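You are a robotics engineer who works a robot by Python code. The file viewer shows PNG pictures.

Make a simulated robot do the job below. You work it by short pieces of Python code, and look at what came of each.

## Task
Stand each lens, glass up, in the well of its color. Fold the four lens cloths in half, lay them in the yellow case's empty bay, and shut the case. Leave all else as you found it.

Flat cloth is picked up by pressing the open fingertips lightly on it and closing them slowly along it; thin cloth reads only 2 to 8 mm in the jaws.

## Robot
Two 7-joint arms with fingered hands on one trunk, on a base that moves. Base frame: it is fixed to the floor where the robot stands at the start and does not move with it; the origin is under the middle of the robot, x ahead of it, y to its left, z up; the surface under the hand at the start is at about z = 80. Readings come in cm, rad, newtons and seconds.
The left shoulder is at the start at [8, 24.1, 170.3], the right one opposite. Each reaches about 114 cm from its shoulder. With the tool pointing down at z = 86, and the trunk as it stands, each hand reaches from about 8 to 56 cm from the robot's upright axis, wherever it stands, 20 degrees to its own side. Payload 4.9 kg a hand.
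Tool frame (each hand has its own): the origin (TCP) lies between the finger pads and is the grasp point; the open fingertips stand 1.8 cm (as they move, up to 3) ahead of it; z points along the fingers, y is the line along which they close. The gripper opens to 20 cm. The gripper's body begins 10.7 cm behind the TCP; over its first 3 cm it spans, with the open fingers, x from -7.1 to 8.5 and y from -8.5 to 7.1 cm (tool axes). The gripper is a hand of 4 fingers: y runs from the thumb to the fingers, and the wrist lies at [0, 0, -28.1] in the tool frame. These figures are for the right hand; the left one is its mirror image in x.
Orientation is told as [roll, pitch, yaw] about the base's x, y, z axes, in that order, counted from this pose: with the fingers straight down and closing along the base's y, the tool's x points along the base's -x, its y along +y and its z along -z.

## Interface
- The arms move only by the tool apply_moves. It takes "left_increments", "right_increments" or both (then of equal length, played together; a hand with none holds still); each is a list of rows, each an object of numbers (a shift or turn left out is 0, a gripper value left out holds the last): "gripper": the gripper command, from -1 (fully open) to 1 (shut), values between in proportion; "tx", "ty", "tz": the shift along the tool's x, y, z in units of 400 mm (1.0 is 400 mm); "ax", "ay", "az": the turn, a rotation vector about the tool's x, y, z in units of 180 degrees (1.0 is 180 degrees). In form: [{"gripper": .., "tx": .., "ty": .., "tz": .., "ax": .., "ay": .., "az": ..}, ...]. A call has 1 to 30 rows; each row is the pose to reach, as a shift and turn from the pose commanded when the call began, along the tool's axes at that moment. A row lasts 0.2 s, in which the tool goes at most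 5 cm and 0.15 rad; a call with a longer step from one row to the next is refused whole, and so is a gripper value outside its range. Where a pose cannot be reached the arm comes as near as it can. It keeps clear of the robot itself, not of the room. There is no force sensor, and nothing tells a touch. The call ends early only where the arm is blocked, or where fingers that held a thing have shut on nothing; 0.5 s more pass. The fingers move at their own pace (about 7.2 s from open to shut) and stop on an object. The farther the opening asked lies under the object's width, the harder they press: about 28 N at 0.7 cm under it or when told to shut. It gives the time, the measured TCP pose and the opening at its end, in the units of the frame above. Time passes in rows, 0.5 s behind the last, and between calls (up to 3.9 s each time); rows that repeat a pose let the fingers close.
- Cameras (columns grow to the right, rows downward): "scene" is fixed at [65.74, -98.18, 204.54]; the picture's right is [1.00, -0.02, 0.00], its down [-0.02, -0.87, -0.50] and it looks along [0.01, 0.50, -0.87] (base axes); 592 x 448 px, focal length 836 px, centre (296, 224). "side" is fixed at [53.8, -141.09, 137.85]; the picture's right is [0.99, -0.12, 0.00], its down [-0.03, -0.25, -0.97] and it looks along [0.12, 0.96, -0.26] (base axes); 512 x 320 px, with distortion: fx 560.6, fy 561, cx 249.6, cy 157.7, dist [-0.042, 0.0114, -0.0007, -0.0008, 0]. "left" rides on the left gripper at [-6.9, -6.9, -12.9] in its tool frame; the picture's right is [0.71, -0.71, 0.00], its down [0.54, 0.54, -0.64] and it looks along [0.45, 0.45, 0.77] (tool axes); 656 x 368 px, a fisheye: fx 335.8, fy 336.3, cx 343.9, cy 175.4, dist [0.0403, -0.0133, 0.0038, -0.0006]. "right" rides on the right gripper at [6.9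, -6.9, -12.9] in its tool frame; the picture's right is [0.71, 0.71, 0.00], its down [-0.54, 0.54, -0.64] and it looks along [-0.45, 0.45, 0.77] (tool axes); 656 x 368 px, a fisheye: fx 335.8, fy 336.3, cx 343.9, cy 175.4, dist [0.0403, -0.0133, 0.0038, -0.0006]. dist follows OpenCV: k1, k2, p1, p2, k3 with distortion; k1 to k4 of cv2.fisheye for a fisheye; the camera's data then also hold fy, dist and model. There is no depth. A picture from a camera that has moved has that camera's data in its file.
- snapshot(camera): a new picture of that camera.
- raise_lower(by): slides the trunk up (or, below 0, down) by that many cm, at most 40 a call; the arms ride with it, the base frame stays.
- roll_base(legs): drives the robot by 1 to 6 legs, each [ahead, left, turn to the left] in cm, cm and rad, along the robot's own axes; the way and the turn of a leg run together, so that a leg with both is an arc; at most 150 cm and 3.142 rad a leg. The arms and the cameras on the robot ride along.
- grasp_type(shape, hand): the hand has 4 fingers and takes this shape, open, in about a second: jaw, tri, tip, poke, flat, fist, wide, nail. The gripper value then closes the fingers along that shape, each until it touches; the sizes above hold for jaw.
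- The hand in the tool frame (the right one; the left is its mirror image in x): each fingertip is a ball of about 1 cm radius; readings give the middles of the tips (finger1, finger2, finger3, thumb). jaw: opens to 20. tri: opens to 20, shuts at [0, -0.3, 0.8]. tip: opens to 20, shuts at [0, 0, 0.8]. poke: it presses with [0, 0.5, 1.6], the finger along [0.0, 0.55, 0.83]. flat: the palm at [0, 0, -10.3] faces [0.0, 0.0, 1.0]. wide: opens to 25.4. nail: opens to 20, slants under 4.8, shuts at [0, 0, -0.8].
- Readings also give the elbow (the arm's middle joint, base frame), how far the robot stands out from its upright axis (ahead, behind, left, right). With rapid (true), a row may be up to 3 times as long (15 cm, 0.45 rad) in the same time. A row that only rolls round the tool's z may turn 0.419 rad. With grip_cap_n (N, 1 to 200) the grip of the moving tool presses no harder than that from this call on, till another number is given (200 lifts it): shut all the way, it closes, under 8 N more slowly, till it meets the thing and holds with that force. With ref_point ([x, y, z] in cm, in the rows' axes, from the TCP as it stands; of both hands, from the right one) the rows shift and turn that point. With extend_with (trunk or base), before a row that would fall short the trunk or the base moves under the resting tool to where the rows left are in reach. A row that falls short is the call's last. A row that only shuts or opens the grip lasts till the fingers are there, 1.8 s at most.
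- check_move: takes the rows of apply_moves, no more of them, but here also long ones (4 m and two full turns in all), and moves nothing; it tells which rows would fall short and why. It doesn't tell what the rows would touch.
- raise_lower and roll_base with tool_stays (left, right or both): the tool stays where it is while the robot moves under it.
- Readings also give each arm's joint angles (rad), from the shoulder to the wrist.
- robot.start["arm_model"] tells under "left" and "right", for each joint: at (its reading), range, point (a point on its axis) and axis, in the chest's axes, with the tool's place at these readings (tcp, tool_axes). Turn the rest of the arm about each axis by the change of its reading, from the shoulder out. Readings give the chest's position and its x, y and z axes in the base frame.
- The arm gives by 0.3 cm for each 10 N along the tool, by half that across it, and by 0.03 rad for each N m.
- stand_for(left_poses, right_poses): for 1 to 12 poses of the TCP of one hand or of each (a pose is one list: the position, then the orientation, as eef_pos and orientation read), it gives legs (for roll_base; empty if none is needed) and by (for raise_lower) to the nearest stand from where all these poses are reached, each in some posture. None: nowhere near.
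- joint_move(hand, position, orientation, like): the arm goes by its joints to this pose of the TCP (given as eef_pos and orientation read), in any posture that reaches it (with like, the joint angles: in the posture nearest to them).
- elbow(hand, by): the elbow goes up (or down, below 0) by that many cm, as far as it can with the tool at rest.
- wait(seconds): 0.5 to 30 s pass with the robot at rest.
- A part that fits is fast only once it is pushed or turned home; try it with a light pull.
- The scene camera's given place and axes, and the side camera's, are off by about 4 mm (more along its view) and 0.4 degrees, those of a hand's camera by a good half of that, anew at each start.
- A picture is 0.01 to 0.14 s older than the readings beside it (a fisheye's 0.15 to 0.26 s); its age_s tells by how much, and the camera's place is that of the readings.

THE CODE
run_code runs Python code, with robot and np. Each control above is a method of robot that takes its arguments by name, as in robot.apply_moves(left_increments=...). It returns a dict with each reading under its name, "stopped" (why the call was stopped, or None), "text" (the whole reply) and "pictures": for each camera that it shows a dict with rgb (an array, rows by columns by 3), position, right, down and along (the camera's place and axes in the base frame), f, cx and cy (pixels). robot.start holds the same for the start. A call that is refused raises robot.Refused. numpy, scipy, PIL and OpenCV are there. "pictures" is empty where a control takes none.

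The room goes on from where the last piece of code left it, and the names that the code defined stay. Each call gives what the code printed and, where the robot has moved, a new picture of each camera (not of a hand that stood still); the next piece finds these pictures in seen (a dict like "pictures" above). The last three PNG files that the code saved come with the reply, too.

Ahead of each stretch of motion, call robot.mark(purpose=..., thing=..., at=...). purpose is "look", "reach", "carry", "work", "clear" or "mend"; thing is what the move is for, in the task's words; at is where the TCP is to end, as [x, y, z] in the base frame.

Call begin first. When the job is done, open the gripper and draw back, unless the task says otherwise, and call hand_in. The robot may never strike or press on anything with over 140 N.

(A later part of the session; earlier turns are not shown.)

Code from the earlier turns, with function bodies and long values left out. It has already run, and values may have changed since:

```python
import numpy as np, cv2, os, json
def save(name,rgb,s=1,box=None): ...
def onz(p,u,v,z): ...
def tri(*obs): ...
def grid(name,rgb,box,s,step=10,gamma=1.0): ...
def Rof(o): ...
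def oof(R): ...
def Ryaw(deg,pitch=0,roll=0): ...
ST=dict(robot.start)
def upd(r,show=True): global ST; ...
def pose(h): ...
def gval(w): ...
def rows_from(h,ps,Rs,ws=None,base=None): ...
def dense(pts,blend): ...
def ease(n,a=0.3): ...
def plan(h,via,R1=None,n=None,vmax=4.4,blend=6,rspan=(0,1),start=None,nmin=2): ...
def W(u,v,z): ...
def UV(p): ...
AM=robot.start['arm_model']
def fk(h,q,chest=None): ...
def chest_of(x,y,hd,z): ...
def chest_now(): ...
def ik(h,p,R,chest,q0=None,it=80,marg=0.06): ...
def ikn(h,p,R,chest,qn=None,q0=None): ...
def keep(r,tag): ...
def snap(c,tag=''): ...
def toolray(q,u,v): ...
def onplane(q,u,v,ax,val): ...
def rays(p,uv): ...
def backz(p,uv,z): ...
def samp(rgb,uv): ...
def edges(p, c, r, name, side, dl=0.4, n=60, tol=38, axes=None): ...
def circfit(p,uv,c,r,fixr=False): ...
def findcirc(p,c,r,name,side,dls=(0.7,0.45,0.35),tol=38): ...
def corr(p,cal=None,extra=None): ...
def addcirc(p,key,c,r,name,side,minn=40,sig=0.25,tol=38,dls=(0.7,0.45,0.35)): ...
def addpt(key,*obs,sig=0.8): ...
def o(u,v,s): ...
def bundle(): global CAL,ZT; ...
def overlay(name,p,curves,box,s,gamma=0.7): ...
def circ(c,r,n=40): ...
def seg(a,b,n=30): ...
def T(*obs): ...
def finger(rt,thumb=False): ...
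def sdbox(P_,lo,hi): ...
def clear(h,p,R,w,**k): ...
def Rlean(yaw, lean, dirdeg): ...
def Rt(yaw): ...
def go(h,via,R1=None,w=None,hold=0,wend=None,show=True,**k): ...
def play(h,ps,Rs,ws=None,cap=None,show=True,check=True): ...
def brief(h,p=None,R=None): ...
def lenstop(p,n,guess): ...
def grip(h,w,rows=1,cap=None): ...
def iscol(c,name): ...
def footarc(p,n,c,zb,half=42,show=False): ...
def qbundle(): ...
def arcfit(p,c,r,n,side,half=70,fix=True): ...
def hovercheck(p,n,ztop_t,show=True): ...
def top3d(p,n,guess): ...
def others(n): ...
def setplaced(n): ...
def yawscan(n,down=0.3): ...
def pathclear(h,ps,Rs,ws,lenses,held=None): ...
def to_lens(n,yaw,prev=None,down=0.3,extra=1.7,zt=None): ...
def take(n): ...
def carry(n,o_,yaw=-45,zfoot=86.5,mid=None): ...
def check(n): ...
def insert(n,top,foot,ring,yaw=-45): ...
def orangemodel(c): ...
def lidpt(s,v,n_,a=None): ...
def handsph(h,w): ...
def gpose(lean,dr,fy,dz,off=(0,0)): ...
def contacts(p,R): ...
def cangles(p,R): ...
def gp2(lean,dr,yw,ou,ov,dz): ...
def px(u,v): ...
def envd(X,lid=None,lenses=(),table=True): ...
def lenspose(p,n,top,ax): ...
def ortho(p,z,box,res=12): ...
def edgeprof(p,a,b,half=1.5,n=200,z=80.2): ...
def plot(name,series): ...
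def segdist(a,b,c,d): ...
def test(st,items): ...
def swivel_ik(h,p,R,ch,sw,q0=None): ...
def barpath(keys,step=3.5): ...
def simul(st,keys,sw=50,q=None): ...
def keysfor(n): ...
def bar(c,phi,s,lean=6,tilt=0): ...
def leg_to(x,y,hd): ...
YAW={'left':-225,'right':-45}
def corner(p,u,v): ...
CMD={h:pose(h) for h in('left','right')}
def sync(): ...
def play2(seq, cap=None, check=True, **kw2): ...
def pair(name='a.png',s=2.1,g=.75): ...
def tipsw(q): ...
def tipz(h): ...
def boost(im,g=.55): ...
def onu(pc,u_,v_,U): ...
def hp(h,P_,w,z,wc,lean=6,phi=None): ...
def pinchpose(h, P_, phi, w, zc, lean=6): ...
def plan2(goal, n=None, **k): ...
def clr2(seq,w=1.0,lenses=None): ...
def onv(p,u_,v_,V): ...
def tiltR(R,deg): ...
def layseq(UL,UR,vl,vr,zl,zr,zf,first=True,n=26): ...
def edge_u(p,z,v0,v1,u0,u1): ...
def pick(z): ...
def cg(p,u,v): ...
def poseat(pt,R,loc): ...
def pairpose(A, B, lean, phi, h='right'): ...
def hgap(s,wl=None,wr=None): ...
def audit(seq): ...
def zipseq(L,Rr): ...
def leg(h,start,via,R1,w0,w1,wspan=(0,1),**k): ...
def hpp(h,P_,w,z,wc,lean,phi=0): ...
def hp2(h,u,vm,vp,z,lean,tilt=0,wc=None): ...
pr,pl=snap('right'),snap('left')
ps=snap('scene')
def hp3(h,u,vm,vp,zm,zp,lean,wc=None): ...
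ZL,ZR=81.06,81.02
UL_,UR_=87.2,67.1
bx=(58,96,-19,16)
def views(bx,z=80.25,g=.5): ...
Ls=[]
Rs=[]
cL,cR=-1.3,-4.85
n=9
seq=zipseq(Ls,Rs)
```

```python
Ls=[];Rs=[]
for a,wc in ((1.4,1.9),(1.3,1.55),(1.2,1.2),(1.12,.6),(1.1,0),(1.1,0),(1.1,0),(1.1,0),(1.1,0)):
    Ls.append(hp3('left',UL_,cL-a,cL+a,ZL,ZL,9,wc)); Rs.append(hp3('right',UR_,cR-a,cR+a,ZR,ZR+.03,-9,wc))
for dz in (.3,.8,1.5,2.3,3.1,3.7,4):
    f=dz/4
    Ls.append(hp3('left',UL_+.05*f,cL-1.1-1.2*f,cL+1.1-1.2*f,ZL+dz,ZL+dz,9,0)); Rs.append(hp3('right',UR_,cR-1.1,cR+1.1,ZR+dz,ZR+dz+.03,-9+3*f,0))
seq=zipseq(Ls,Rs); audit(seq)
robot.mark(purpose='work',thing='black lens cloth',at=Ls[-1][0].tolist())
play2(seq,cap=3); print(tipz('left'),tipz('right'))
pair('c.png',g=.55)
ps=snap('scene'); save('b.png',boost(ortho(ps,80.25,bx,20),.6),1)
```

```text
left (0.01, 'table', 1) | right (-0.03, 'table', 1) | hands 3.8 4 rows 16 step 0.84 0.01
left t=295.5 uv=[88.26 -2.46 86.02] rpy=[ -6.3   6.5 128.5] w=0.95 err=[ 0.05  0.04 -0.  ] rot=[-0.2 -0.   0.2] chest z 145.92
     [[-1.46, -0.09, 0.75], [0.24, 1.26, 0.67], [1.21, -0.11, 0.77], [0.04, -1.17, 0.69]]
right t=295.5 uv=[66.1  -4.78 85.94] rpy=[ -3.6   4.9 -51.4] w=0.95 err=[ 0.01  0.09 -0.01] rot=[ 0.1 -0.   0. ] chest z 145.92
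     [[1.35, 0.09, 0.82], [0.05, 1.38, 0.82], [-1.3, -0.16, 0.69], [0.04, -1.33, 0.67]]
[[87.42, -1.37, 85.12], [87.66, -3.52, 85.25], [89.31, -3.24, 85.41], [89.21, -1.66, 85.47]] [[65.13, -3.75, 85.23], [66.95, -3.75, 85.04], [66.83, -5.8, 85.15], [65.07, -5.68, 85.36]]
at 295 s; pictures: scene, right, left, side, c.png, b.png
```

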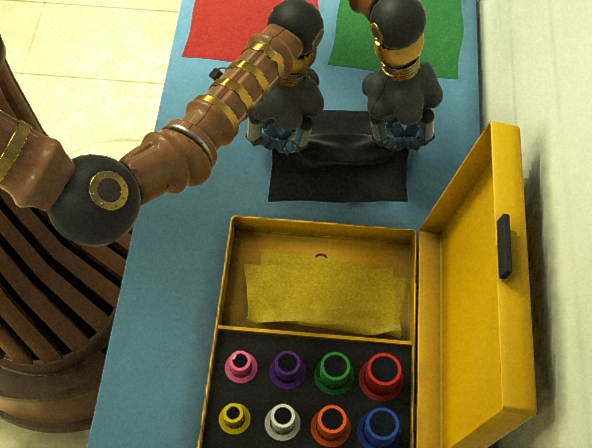

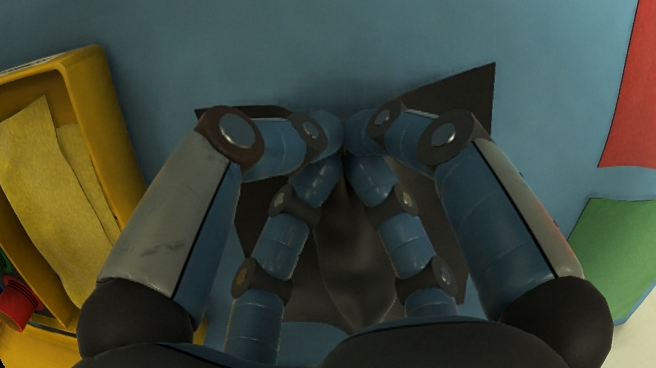

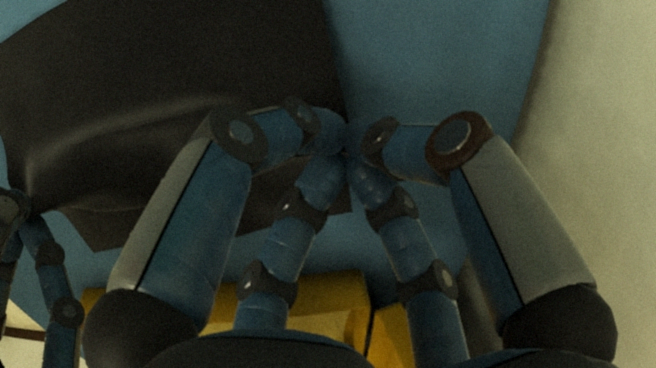

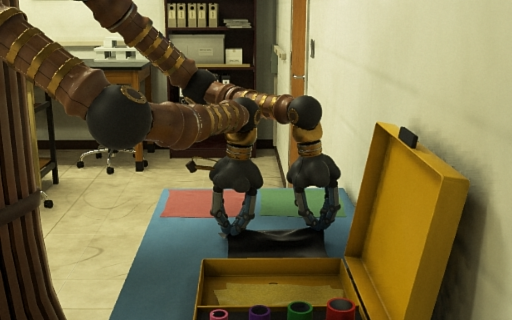

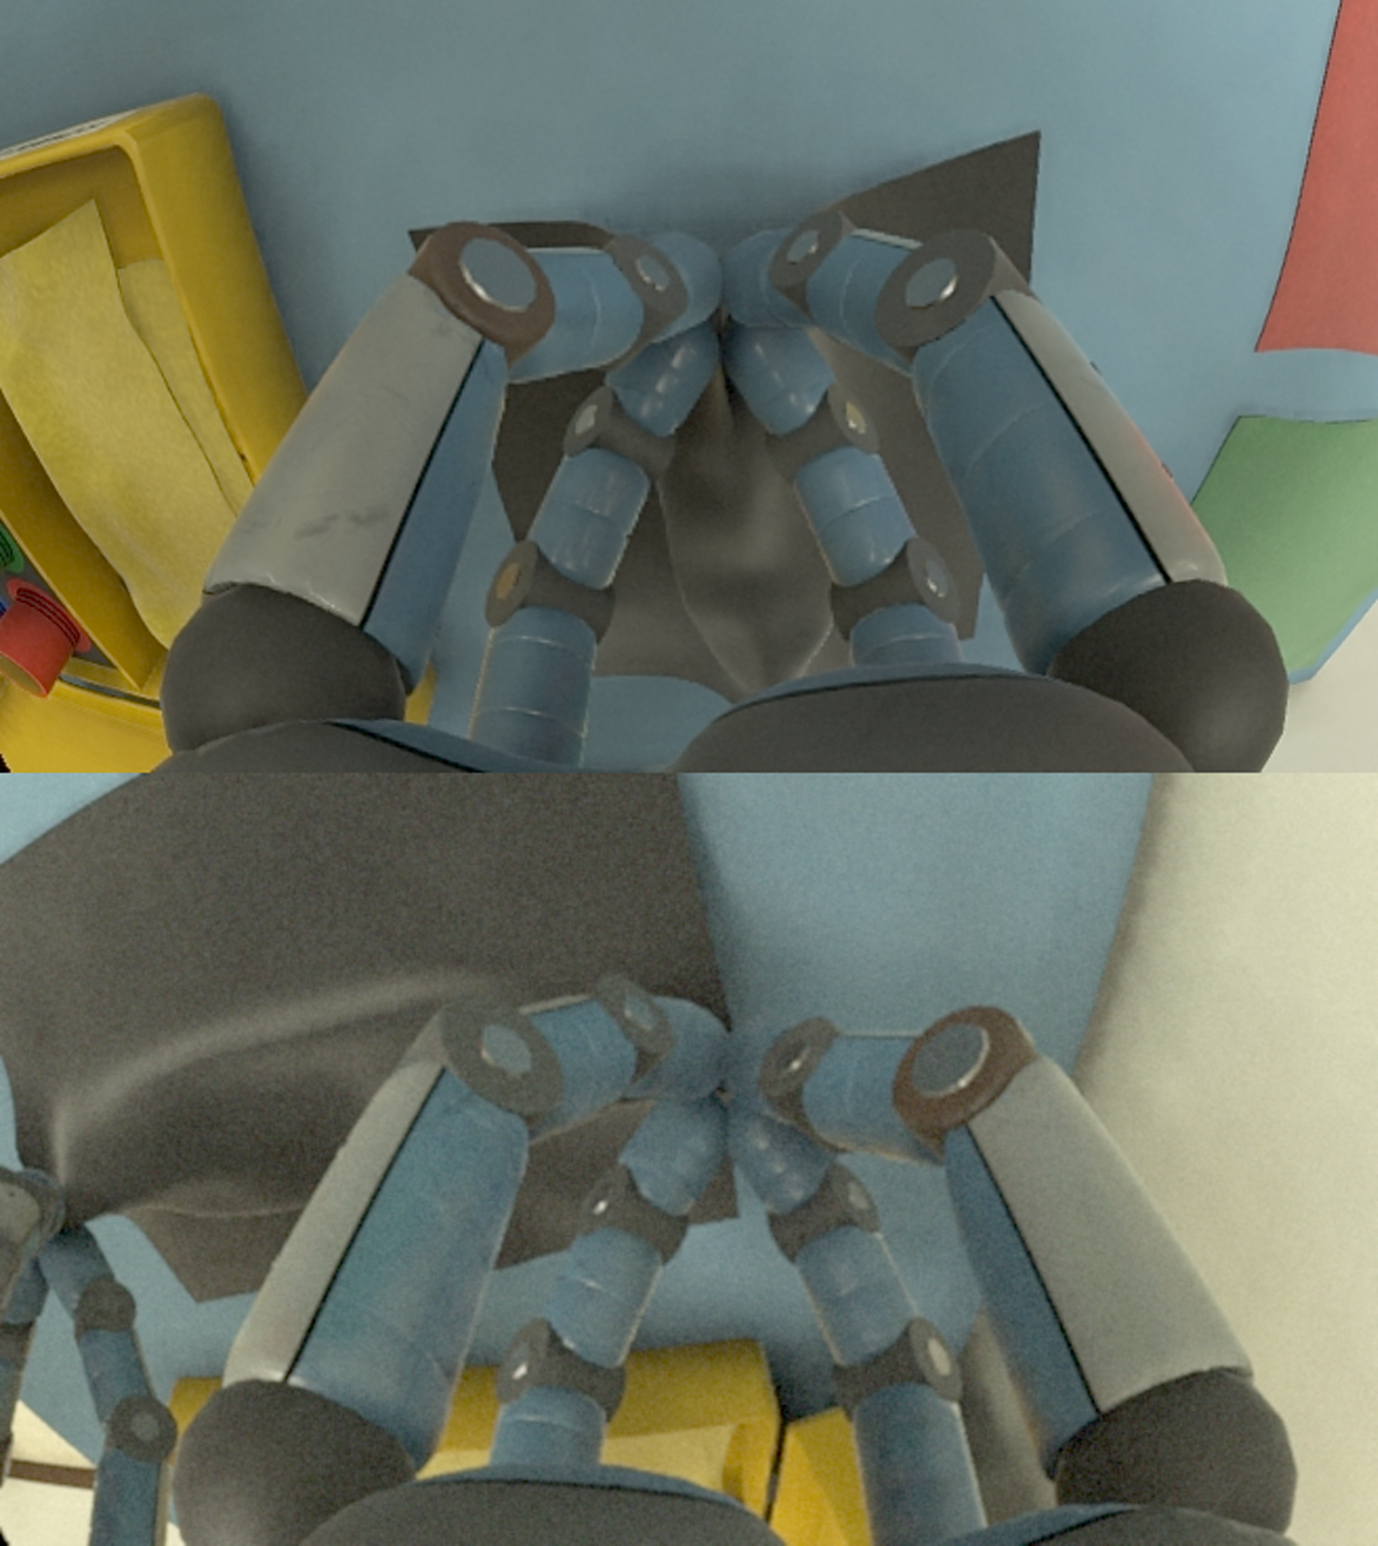

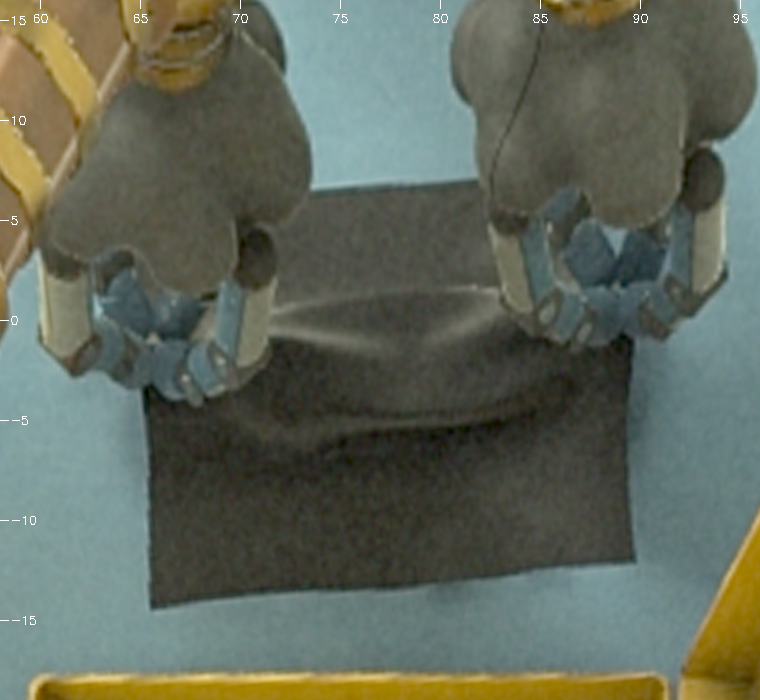

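```python
RLc=Rlean(-225,9,180); RRc=Rlean(-45,-3,180)
seq=plan2({'left':([W(87.5,-4,92),W(86.3,-7,95.5)],RLc,0),'right':([W(65.3,-5,92),W(63.9,-7,95.5)],RRc,0)},n=12,blend=4)
audit(seq)
robot.mark(purpose='work',thing='black lens cloth',at=W(86.3,-7,95.5).tolist())
play2(seq,cap=3); print(tipz('left'),tipz('right'))
pair('c.png',g=.55)
ps=snap('scene'); save('b.png',boost(ps['rgb'],.6),4,(210,60,470,260))
sd=snap('side'); save('a.png',boost(sd['rgb'],.6),6,(195,170,365,275))
```

```text
left (4.37, 'table', 0) | right (4.31, 'table', 0) | hands 5.1 0 rows 12 step 1.13 0.006
left t=298.3 uv=[86.36 -7.02 95.44] rpy=[ -6.2   6.5 128.5] w=0.95 err=[ 0.06 -0.02 -0.06] rot=[-0.2  0.1  0.1] chest z 145.86
     [[-1.46, -0.09, 0.75], [0.24, 1.26, 0.67], [1.21, -0.11, 0.77], [0.04, -1.17, 0.69]]
right t=298.3 uv=[63.98 -7.03 95.52] rpy=[ -2.2   2.2 -51.3] w=0.95 err=[ 0.08 -0.03  0.02] rot=[0.  0.1 0.1] chest z 145.86
     [[1.35, 0.09, 0.82], [0.1, 1.31, 0.79], [-1.3, -0.16, 0.69], [0.04, -1.33, 0.67]]
[[85.52, -5.93, 94.54], [85.76, -8.08, 94.67], [87.41, -7.79, 94.83], [87.31, -6.22, 94.89]] [[63.04, -6.01, 94.75], [64.79, -6.03, 94.69], [64.75, -8.06, 94.79], [62.98, -7.95, 94.9]]
at 300 s; pictures: scene, right, left, side, c.png, b.png, a.png
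```

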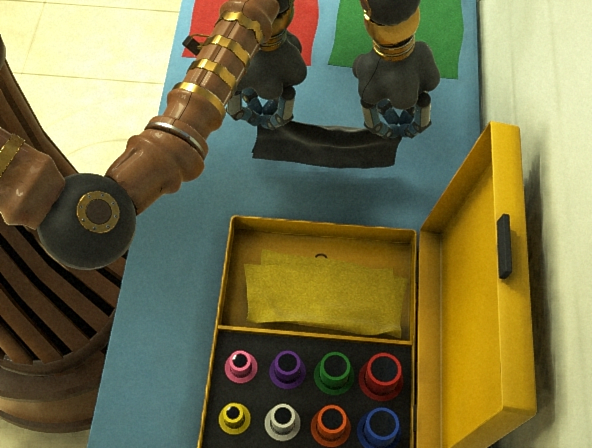

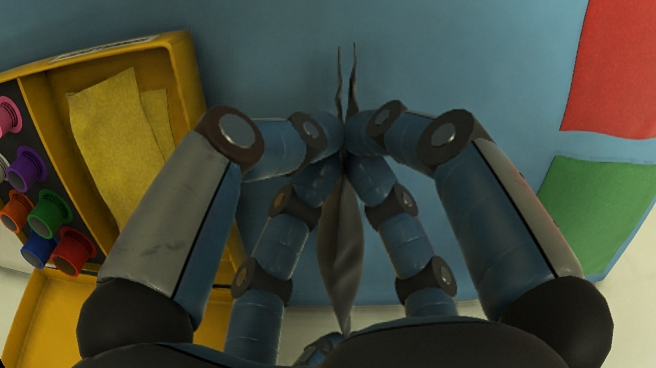

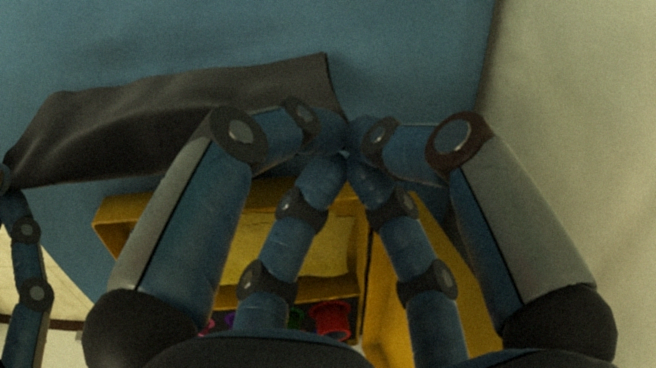

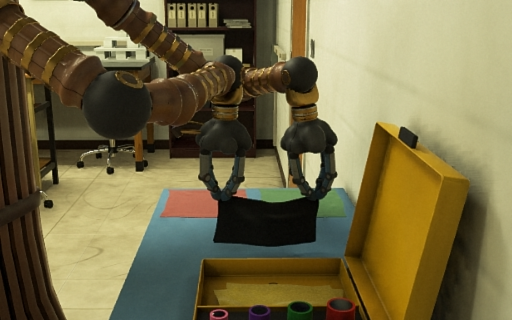

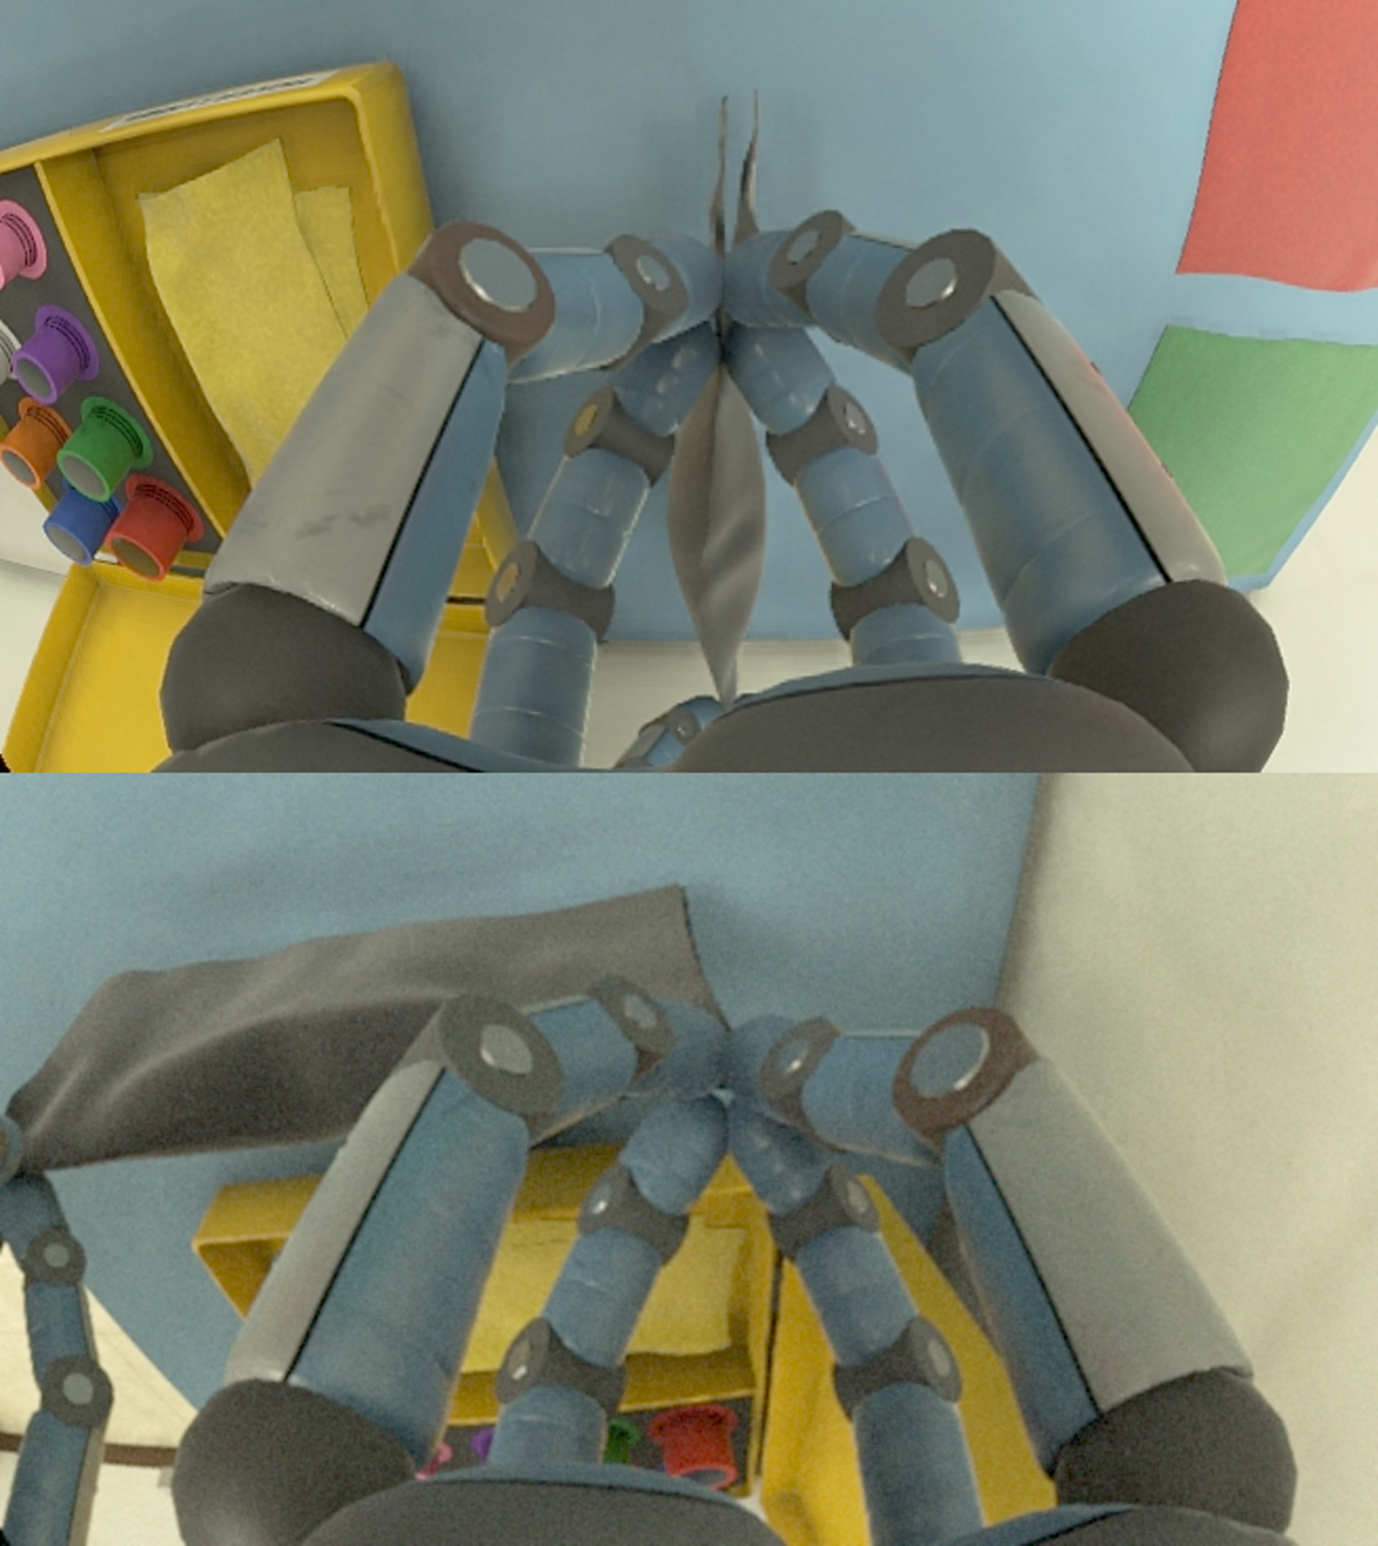

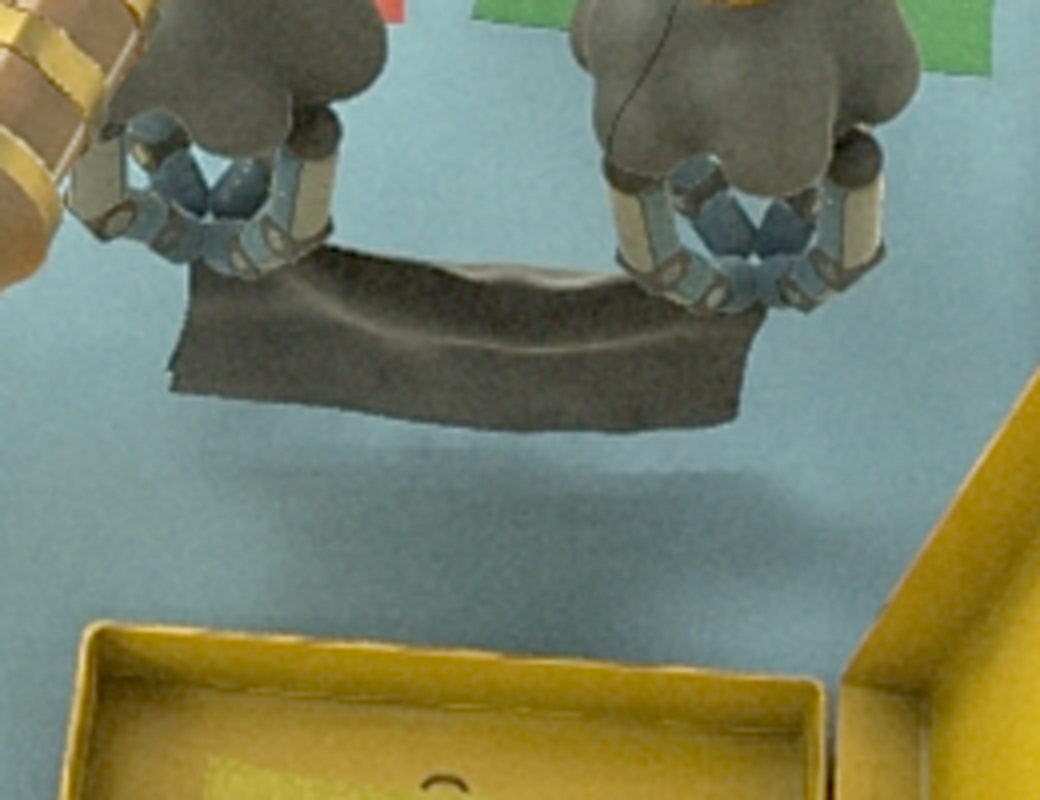

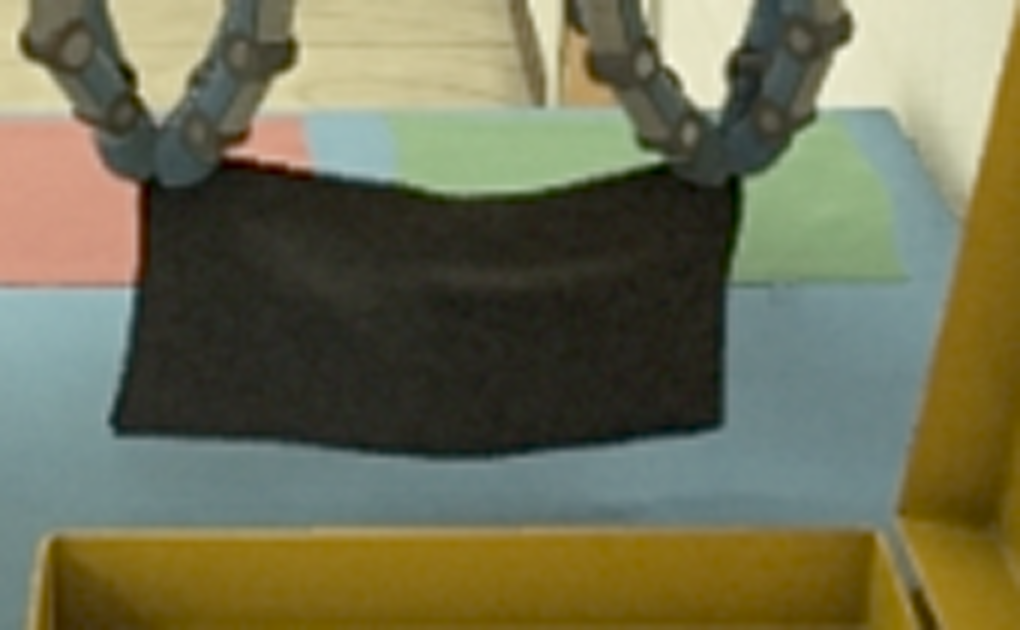

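```python
def lay2(UL,UR,vf,zf,z0=95.5,leanL=9,leanR=-3,tilt=10,n=26,pre=None):
    g={}
    for h,u,ln in(('left',UL,leanL),('right',UR,leanR)):
        via=([] if pre is None else pre[h])+[W(u,-15,z0),W(u,vf+9,z0-1.5),W(u,vf+5,z0-6),W(u,vf,zf)]
        g[h]=(via,tiltR(Rlean(YAW[h],ln,180),tilt),0)
    return plan2(g,n=n,blend=[6]*(len(via)-3)+[3,3],rspan=(.4,1))
for UL,UR,ll,lr in [(86.7,64.2,9,-3),(86.7,64.2,10,-6),(86.8,64.1,11,-5)]:
    seq=lay2(UL,UR,-34,85.1,leanL=ll,leanR=lr,n=24)
    s2=[{h:(p,R,.9) for h,(p,R,w) in s.items()} for s in seq]; audit(s2)
    for h in('left','right'):
        p,R,_=seq[-1][h]; print('   ',h,[min(clear(h,p+[0,0,dz],R,w).values()) for dz,w in((0,.9),(0,2.2),(.5,2.6),(6,2.6))])
```

```text
left (0.88, 'case', 23) | right (0.7, 'case', 23) | hands 6.5 0 rows 24 step 1.59 0.015
    left [0.88, 0.51, 0.67, 4.39]
    right [0.7, 0.28, 0.43, 4.8]
left (0.93, 'case', 23) | right (0.78, 'case', 23) | hands 4.7 23 rows 24 step 1.59 0.016
    left [0.93, 0.54, 0.7, 4.41]
    right [0.78, 0.36, 0.48, 4.87]
left (0.91, 'case', 23) | right (0.67, 'case', 23) | hands 4.9 23 rows 24 step 1.59 0.015
    left [0.91, 0.48, 0.64, 4.38]
    right [0.67, 0.25, 0.38, 4.82]
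at 300 s; pictures: none, as the robot has not moved
```

```python
seq=lay2(86.8,64.2,-34,85.1,leanL=10,leanR=-5,n=24)
robot.mark(purpose='carry',thing='black lens cloth',at=W(86.8,-34,85.1).tolist())
play2(seq,cap=3)
pair('c.png',g=.55)
ps=snap('scene'); save('b.png',boost(ps['rgb'],.6),4,(190,170,450,360))
```

```text
left t=306.0 uv=[ 86.86 -33.91  85.04] rpy=[-1.410e+01  1.000e-01  1.277e+02] w=0.95 err=[ 0.06  0.09 -0.06] rot=[-0.2 -0.1 -0.1] chest z 145.92
     [[-1.44, -0.23, 0.65], [0.24, 1.26, 0.67], [1.21, -0.11, 0.77], [0.04, -1.17, 0.69]]
right t=306.0 uv=[ 64.2  -33.95  85.12] rpy=[  3.5  10.5 -50.4] w=0.95 err=[0.   0.05 0.02] rot=[-0.1  0.   0.1] chest z 145.92
     [[1.35, 0.09, 0.82], [0.2, 1.35, 0.85], [-1.3, -0.16, 0.69], [0.04, -1.33, 0.67]]
at 306 s; pictures: scene, right, left, side, c.png, b.png
```

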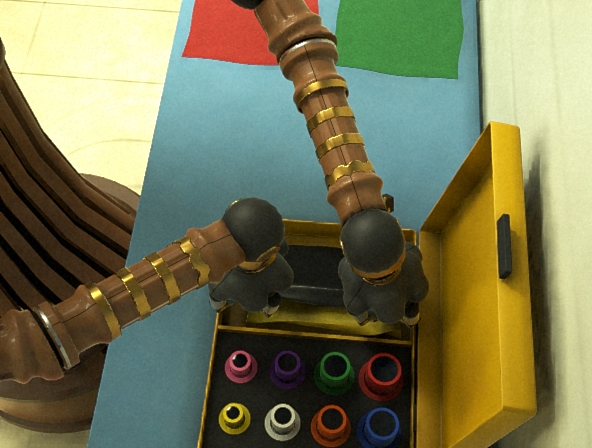

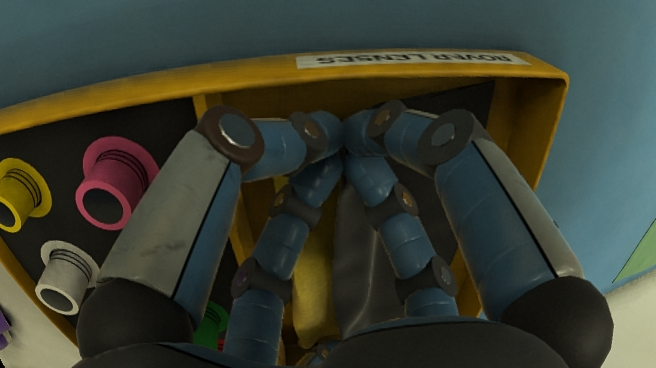

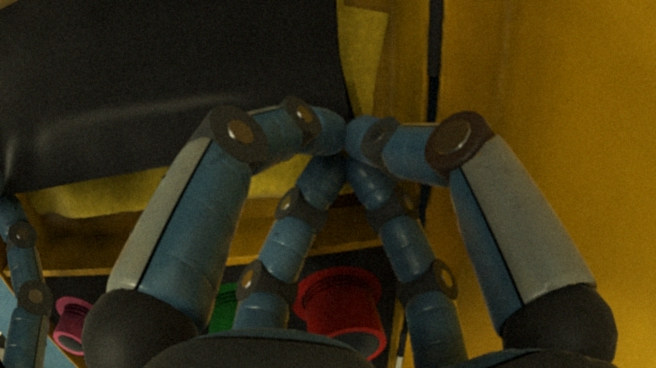

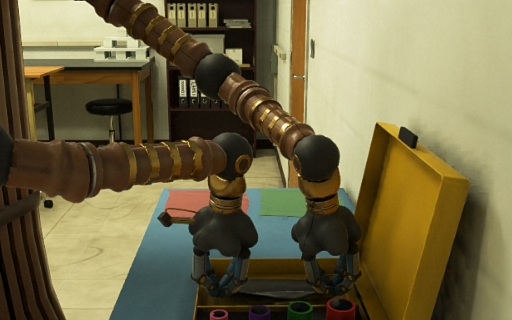

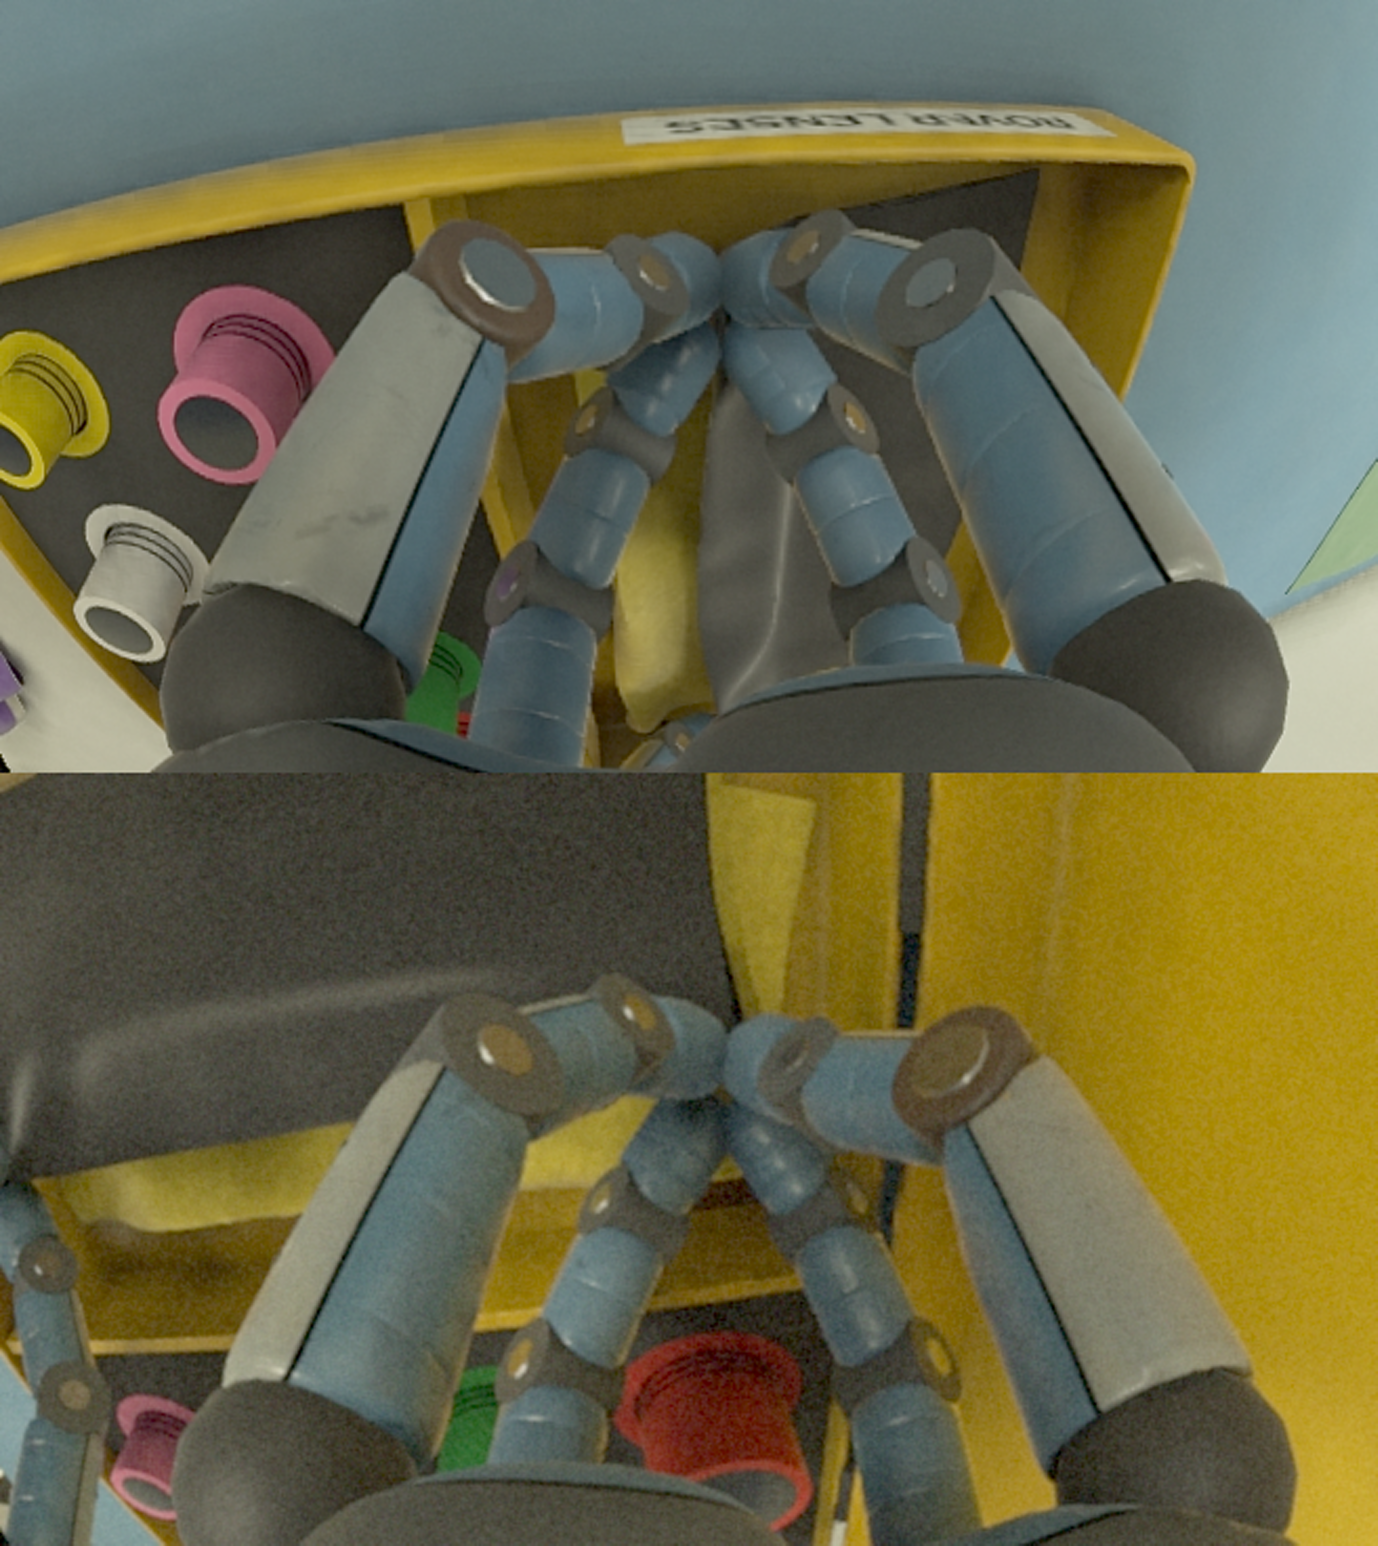

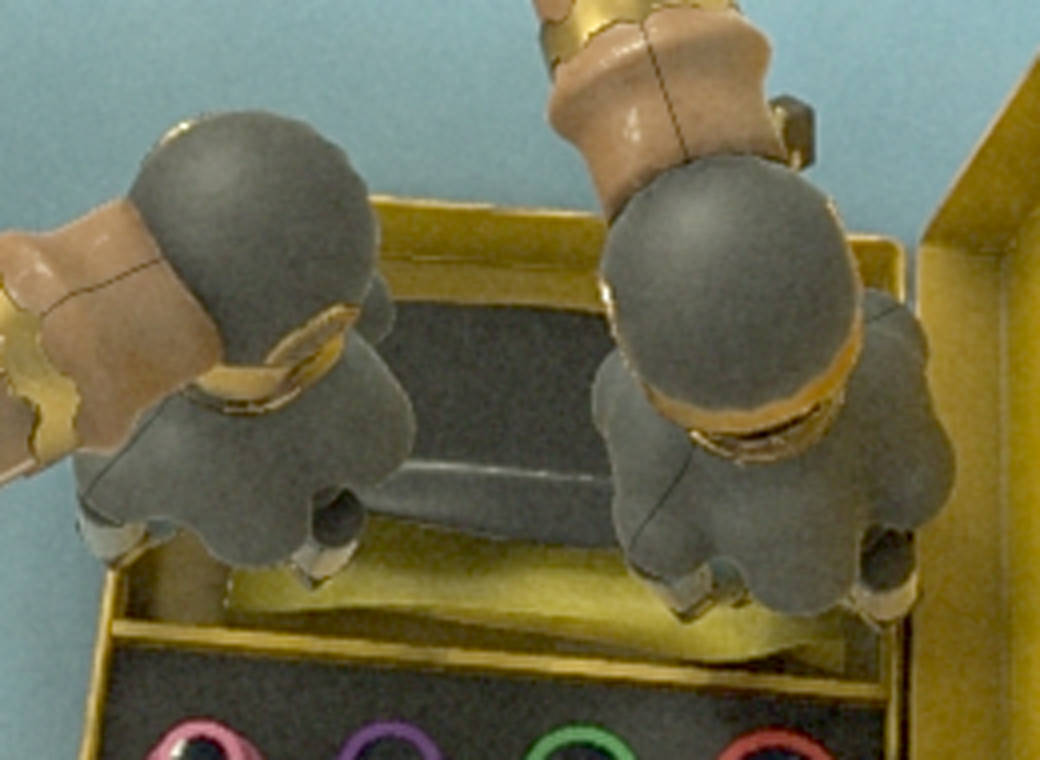

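```python
def qnow(h): return np.array(ST[h+'_joint angles'])
def simseq(seq,ch=None,q=None,verbose=True):
    ch=chest_now() if ch is None else ch
    q={h:qnow(h) for h in seq[0]} if q is None else dict(q); worst={h:0 for h in q}; gap=99; lim={h:9 for h in q}
    for s in seq:
        pts={}
        for h in s:
            q[h],e,pts[h]=ik(h,s[h][0],s[h][1],ch,q[h],it=25,marg=.04); worst[h]=max(worst[h],e)
            lo,hi=np.array(AM[h]['range']).T; lim[h]=min(lim[h],np.minimum(q[h]-lo,hi-q[h]).min())
        if len(s)==2:
            L_,R_=pts['left'],pts['right']
            gap=min(gap,segdist(L_[3],L_[5],R_[3],R_[5]),segdist(L_[3],L_[5],R_[5],s['right'][0]),segdist(R_[3],R_[5],L_[5],s['left'][0]))
    if verbose:
        print('err',{h:round(worst[h],1) for h in q},'gap',round(gap,1),'lim',{h:round(lim[h],2) for h in q})
        for h in q: print('  ',h,q[h].round(2),'elbow',UV(pts[h][3]).round(0),'shoulder',UV(pts[h][1]).round(0))
    return q
print(np.array(AM['left']['range']).round(2).tolist()); print(np.array(AM['right']['range']).round(2).tolist())
def trial(goalL,goalR,n=30):
    L=leg('left',CMD['left'],[CMD['left'][0]+[0,0,10],W(84,-10,95),goalL[0]+[0,0,10],goalL[0]],goalL[1],2,5,n=n,rspan=(.3,.9))
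    Rr=leg('right',CMD['right'],[CMD['right'][0]+[0,0,10],W(62,-14,95),goalR[0]+[0,0,10],goalR[0]],goalR[1],2,5,n=n,rspan=(.3,.9))
    return zipseq(L,Rr)
for nm,gl,gr in [('red along v',pinchpose('left',(57.6,40),90,5,81.05,9),pinchpose('right',(57.6,18.9),90,5,81.05,-9)),
                 ('red along u',pinchpose('left',(68.7,29.3),0,5,81.05,9),pinchpose('right',(47.5,29.3),0,5,81.05,-9))]:
    print(nm); s=trial(gl,gr); simseq(s)
    r=robot.stand_for(left_poses=[list(gl[0])+list(oof(gl[1]))],right_poses=[list(gr[0])+list(oof(gr[1]))]); print(r['text'][:300])
```

```text
[[-1.87, 1.87], [-1.15, 2.16], [-2.57, 2.57], [0.03, 2.57], [-2.86, 2.86], [-2.01, 2.01], [-3.0, 3.0]]
[[-1.87, 1.87], [-1.15, 2.16], [-2.57, 2.57], [0.03, 2.57], [-2.86, 2.86], [-2.01, 2.01], [-3.0, 3.0]]
red along v
err {'left': np.float64(0.0), 'right': np.float64(0.0)} gap 11.7 lim {'left': np.float64(0.04), 'right': np.float64(0.43)}
   left [ 1.81  1.5  -2.46  2.02  0.86 -0.96  0.1 ] elbow [ 35.  57. 139.] shoulder [ 28.  13. 146.]
   right [-0.65  1.09 -1.68  1.03  1.18 -1.39 -0.92] elbow [ 48. -17. 125.] shoulder [ 12. -33. 146.]
legs: [[0.0, 7.5, 0.0]]
by: -10.0
red along u
err {'left': np.float64(0.0), 'right': np.float64(0.0)} gap 10.2 lim {'left': np.float64(0.04), 'right': np.float64(0.4)}
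   left [ 1.82  1.13 -2.14  1.95  0.81 -1.15 -1.62] elbow [ 35.  52. 125.] shoulder [ 28.  13. 146.]
   right [-0.88  0.97 -1.37  0.91  1.13 -1.37  0.64] elbow [ 42. -10. 121.] shoulder [ 12. -33. 146.]
legs: [[0.0, 15.0, 0.0]]
by: 0.0
at 306 s; pictures: scene, side
```

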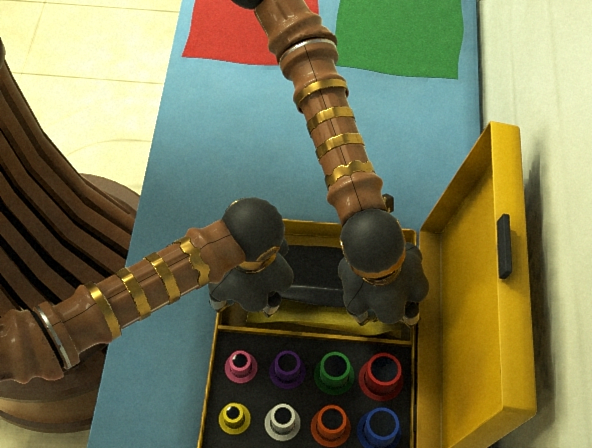

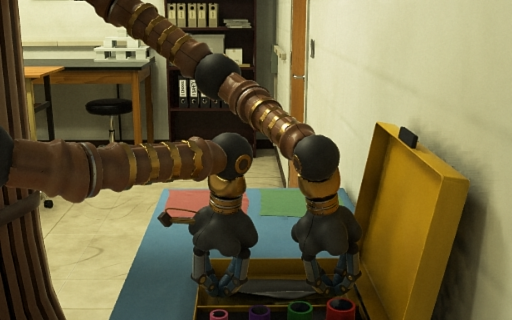

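```python
def chk(seq,step=1):
    part=seq[step-1::step] if (len(seq)%step==0) else seq[step-1::step]+[seq[-1]]
    kw={h+'_increments':rows_from(h,[s[h][0] for s in part],[s[h][1] for s in part],None,base=CMD[h]) for h in part[0]}
    return robot.check_move(**kw)['text']
gl,gr=pinchpose('left',(57.6,40),90,5,81.05,9),pinchpose('right',(57.6,18.9),90,5,81.05,-9)
s=trial(gl,gr); print(chk(s)); audit(s)
gl,gr=pinchpose('left',(68.7,29.3),0,5,81.05,9),pinchpose('right',(47.5,29.3),0,5,81.05,-9)
s=trial(gl,gr); print(chk(s)); audit(s)
```

```text
every row is in reach
left fingertips at the last pose, as now bent (base frame): [[60.7, 35.1, 81.4], [62.8, 35.0, 81.4], [62.9, 36.6, 81.6], [61.2, 36.8, 81.6]]
right fingertips at the last pose, as now bent (base frame): [[58.0, 9.3, 81.6], [58.2, 11.1, 81.3], [60.2, 10.8, 81.4], [59.9, 9.1, 81.7]]
left (-0.0, 'table', 29) | right (-0.0, 'table', 29) | hands 1.7 18 rows 30 step 4.11 0.11
every row is in reach
left fingertips at the last pose, as now bent (base frame): [[73.2, 22.6, 81.4], [73.1, 20.5, 81.4], [74.7, 20.4, 81.6], [74.9, 22.1, 81.7]]
right fingertips at the last pose, as now bent (base frame): [[47.3, 25.3, 81.6], [49.1, 25.2, 81.3], [48.8, 23.1, 81.4], [47.1, 23.4, 81.7]]
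left (-0.0, 'table', 29) | right (-0.0, 'table', 29) | hands 5.2 8 rows 30 step 3.43 0.013
at 306 s; pictures: scene, side
```

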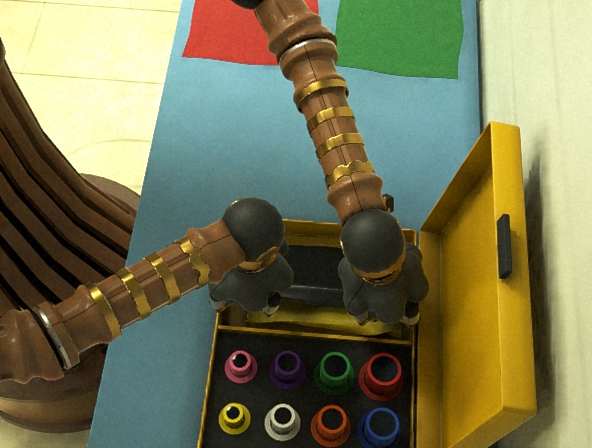

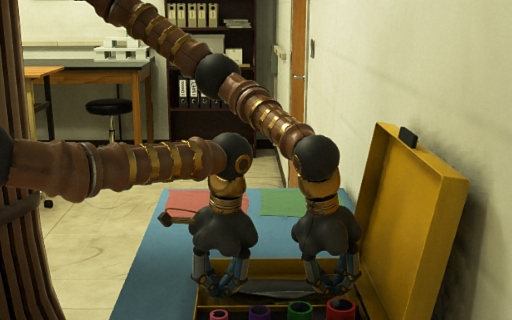

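```python
def release(UL,UR,vf,zf,w=2.6,dv=-.7,ztop=90.5):
    RL,RR=CMD['left'][1],CMD['right'][1]; seq=[]
    for i in range(1,6):
        f=i/5; seq.append({'left':(W(UL-.1*f,vf+dv*f,zf+.6*f),RL,w),'right':(W(UR+.15*f,vf+dv*f,zf+.6*f),RR,w)})
    for f in (.1,.25,.48,.72,.9,1):
        z=zf+.6+(ztop-zf-.6)*f; seq.append({'left':(W(UL-.1-1.2*f,vf+dv,z),RL,w),'right':(W(UR+.15,vf+dv,z),RR,w)})
    return seq
seq=release(86.8,64.2,-34,85.1); audit(seq[1:])
robot.mark(purpose='clear',thing='black lens cloth',at=seq[-1]['left'][0].tolist())
play2(seq)
pair('c.png',g=.55)
views((58,93,-43,-18),81.2,.55)
```

```text
left (0.51, 'case', 0) | right (0.38, 'case', 0) | hands 3.8 9 rows 10 step 1.19 0
left t=308.5 uv=[ 85.54 -34.63  90.44] rpy=[-1.410e+01  1.000e-01  1.277e+02] w=2.54 err=[ 0.04  0.07 -0.06] rot=[-0.2 -0.1 -0.1] chest z 145.91
     [[-2.19, 0.03, 0.75], [0.03, 2.3, 0.71], [2.21, -0.01, 0.78], [-0.02, -2.29, 0.76]]
right t=308.5 uv=[ 64.43 -34.7   90.53] rpy=[  3.5  10.5 -50.4] w=2.57 err=[0.08 0.   0.03] rot=[-0.1  0.   0.1] chest z 145.91
     [[2.28, 0.03, 0.74], [0.03, 2.19, 0.84], [-2.15, 0.08, 0.74], [0.0, -2.35, 0.83]]
at 309 s; pictures: scene, right, left, side, c.png, a.png, b.png
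```

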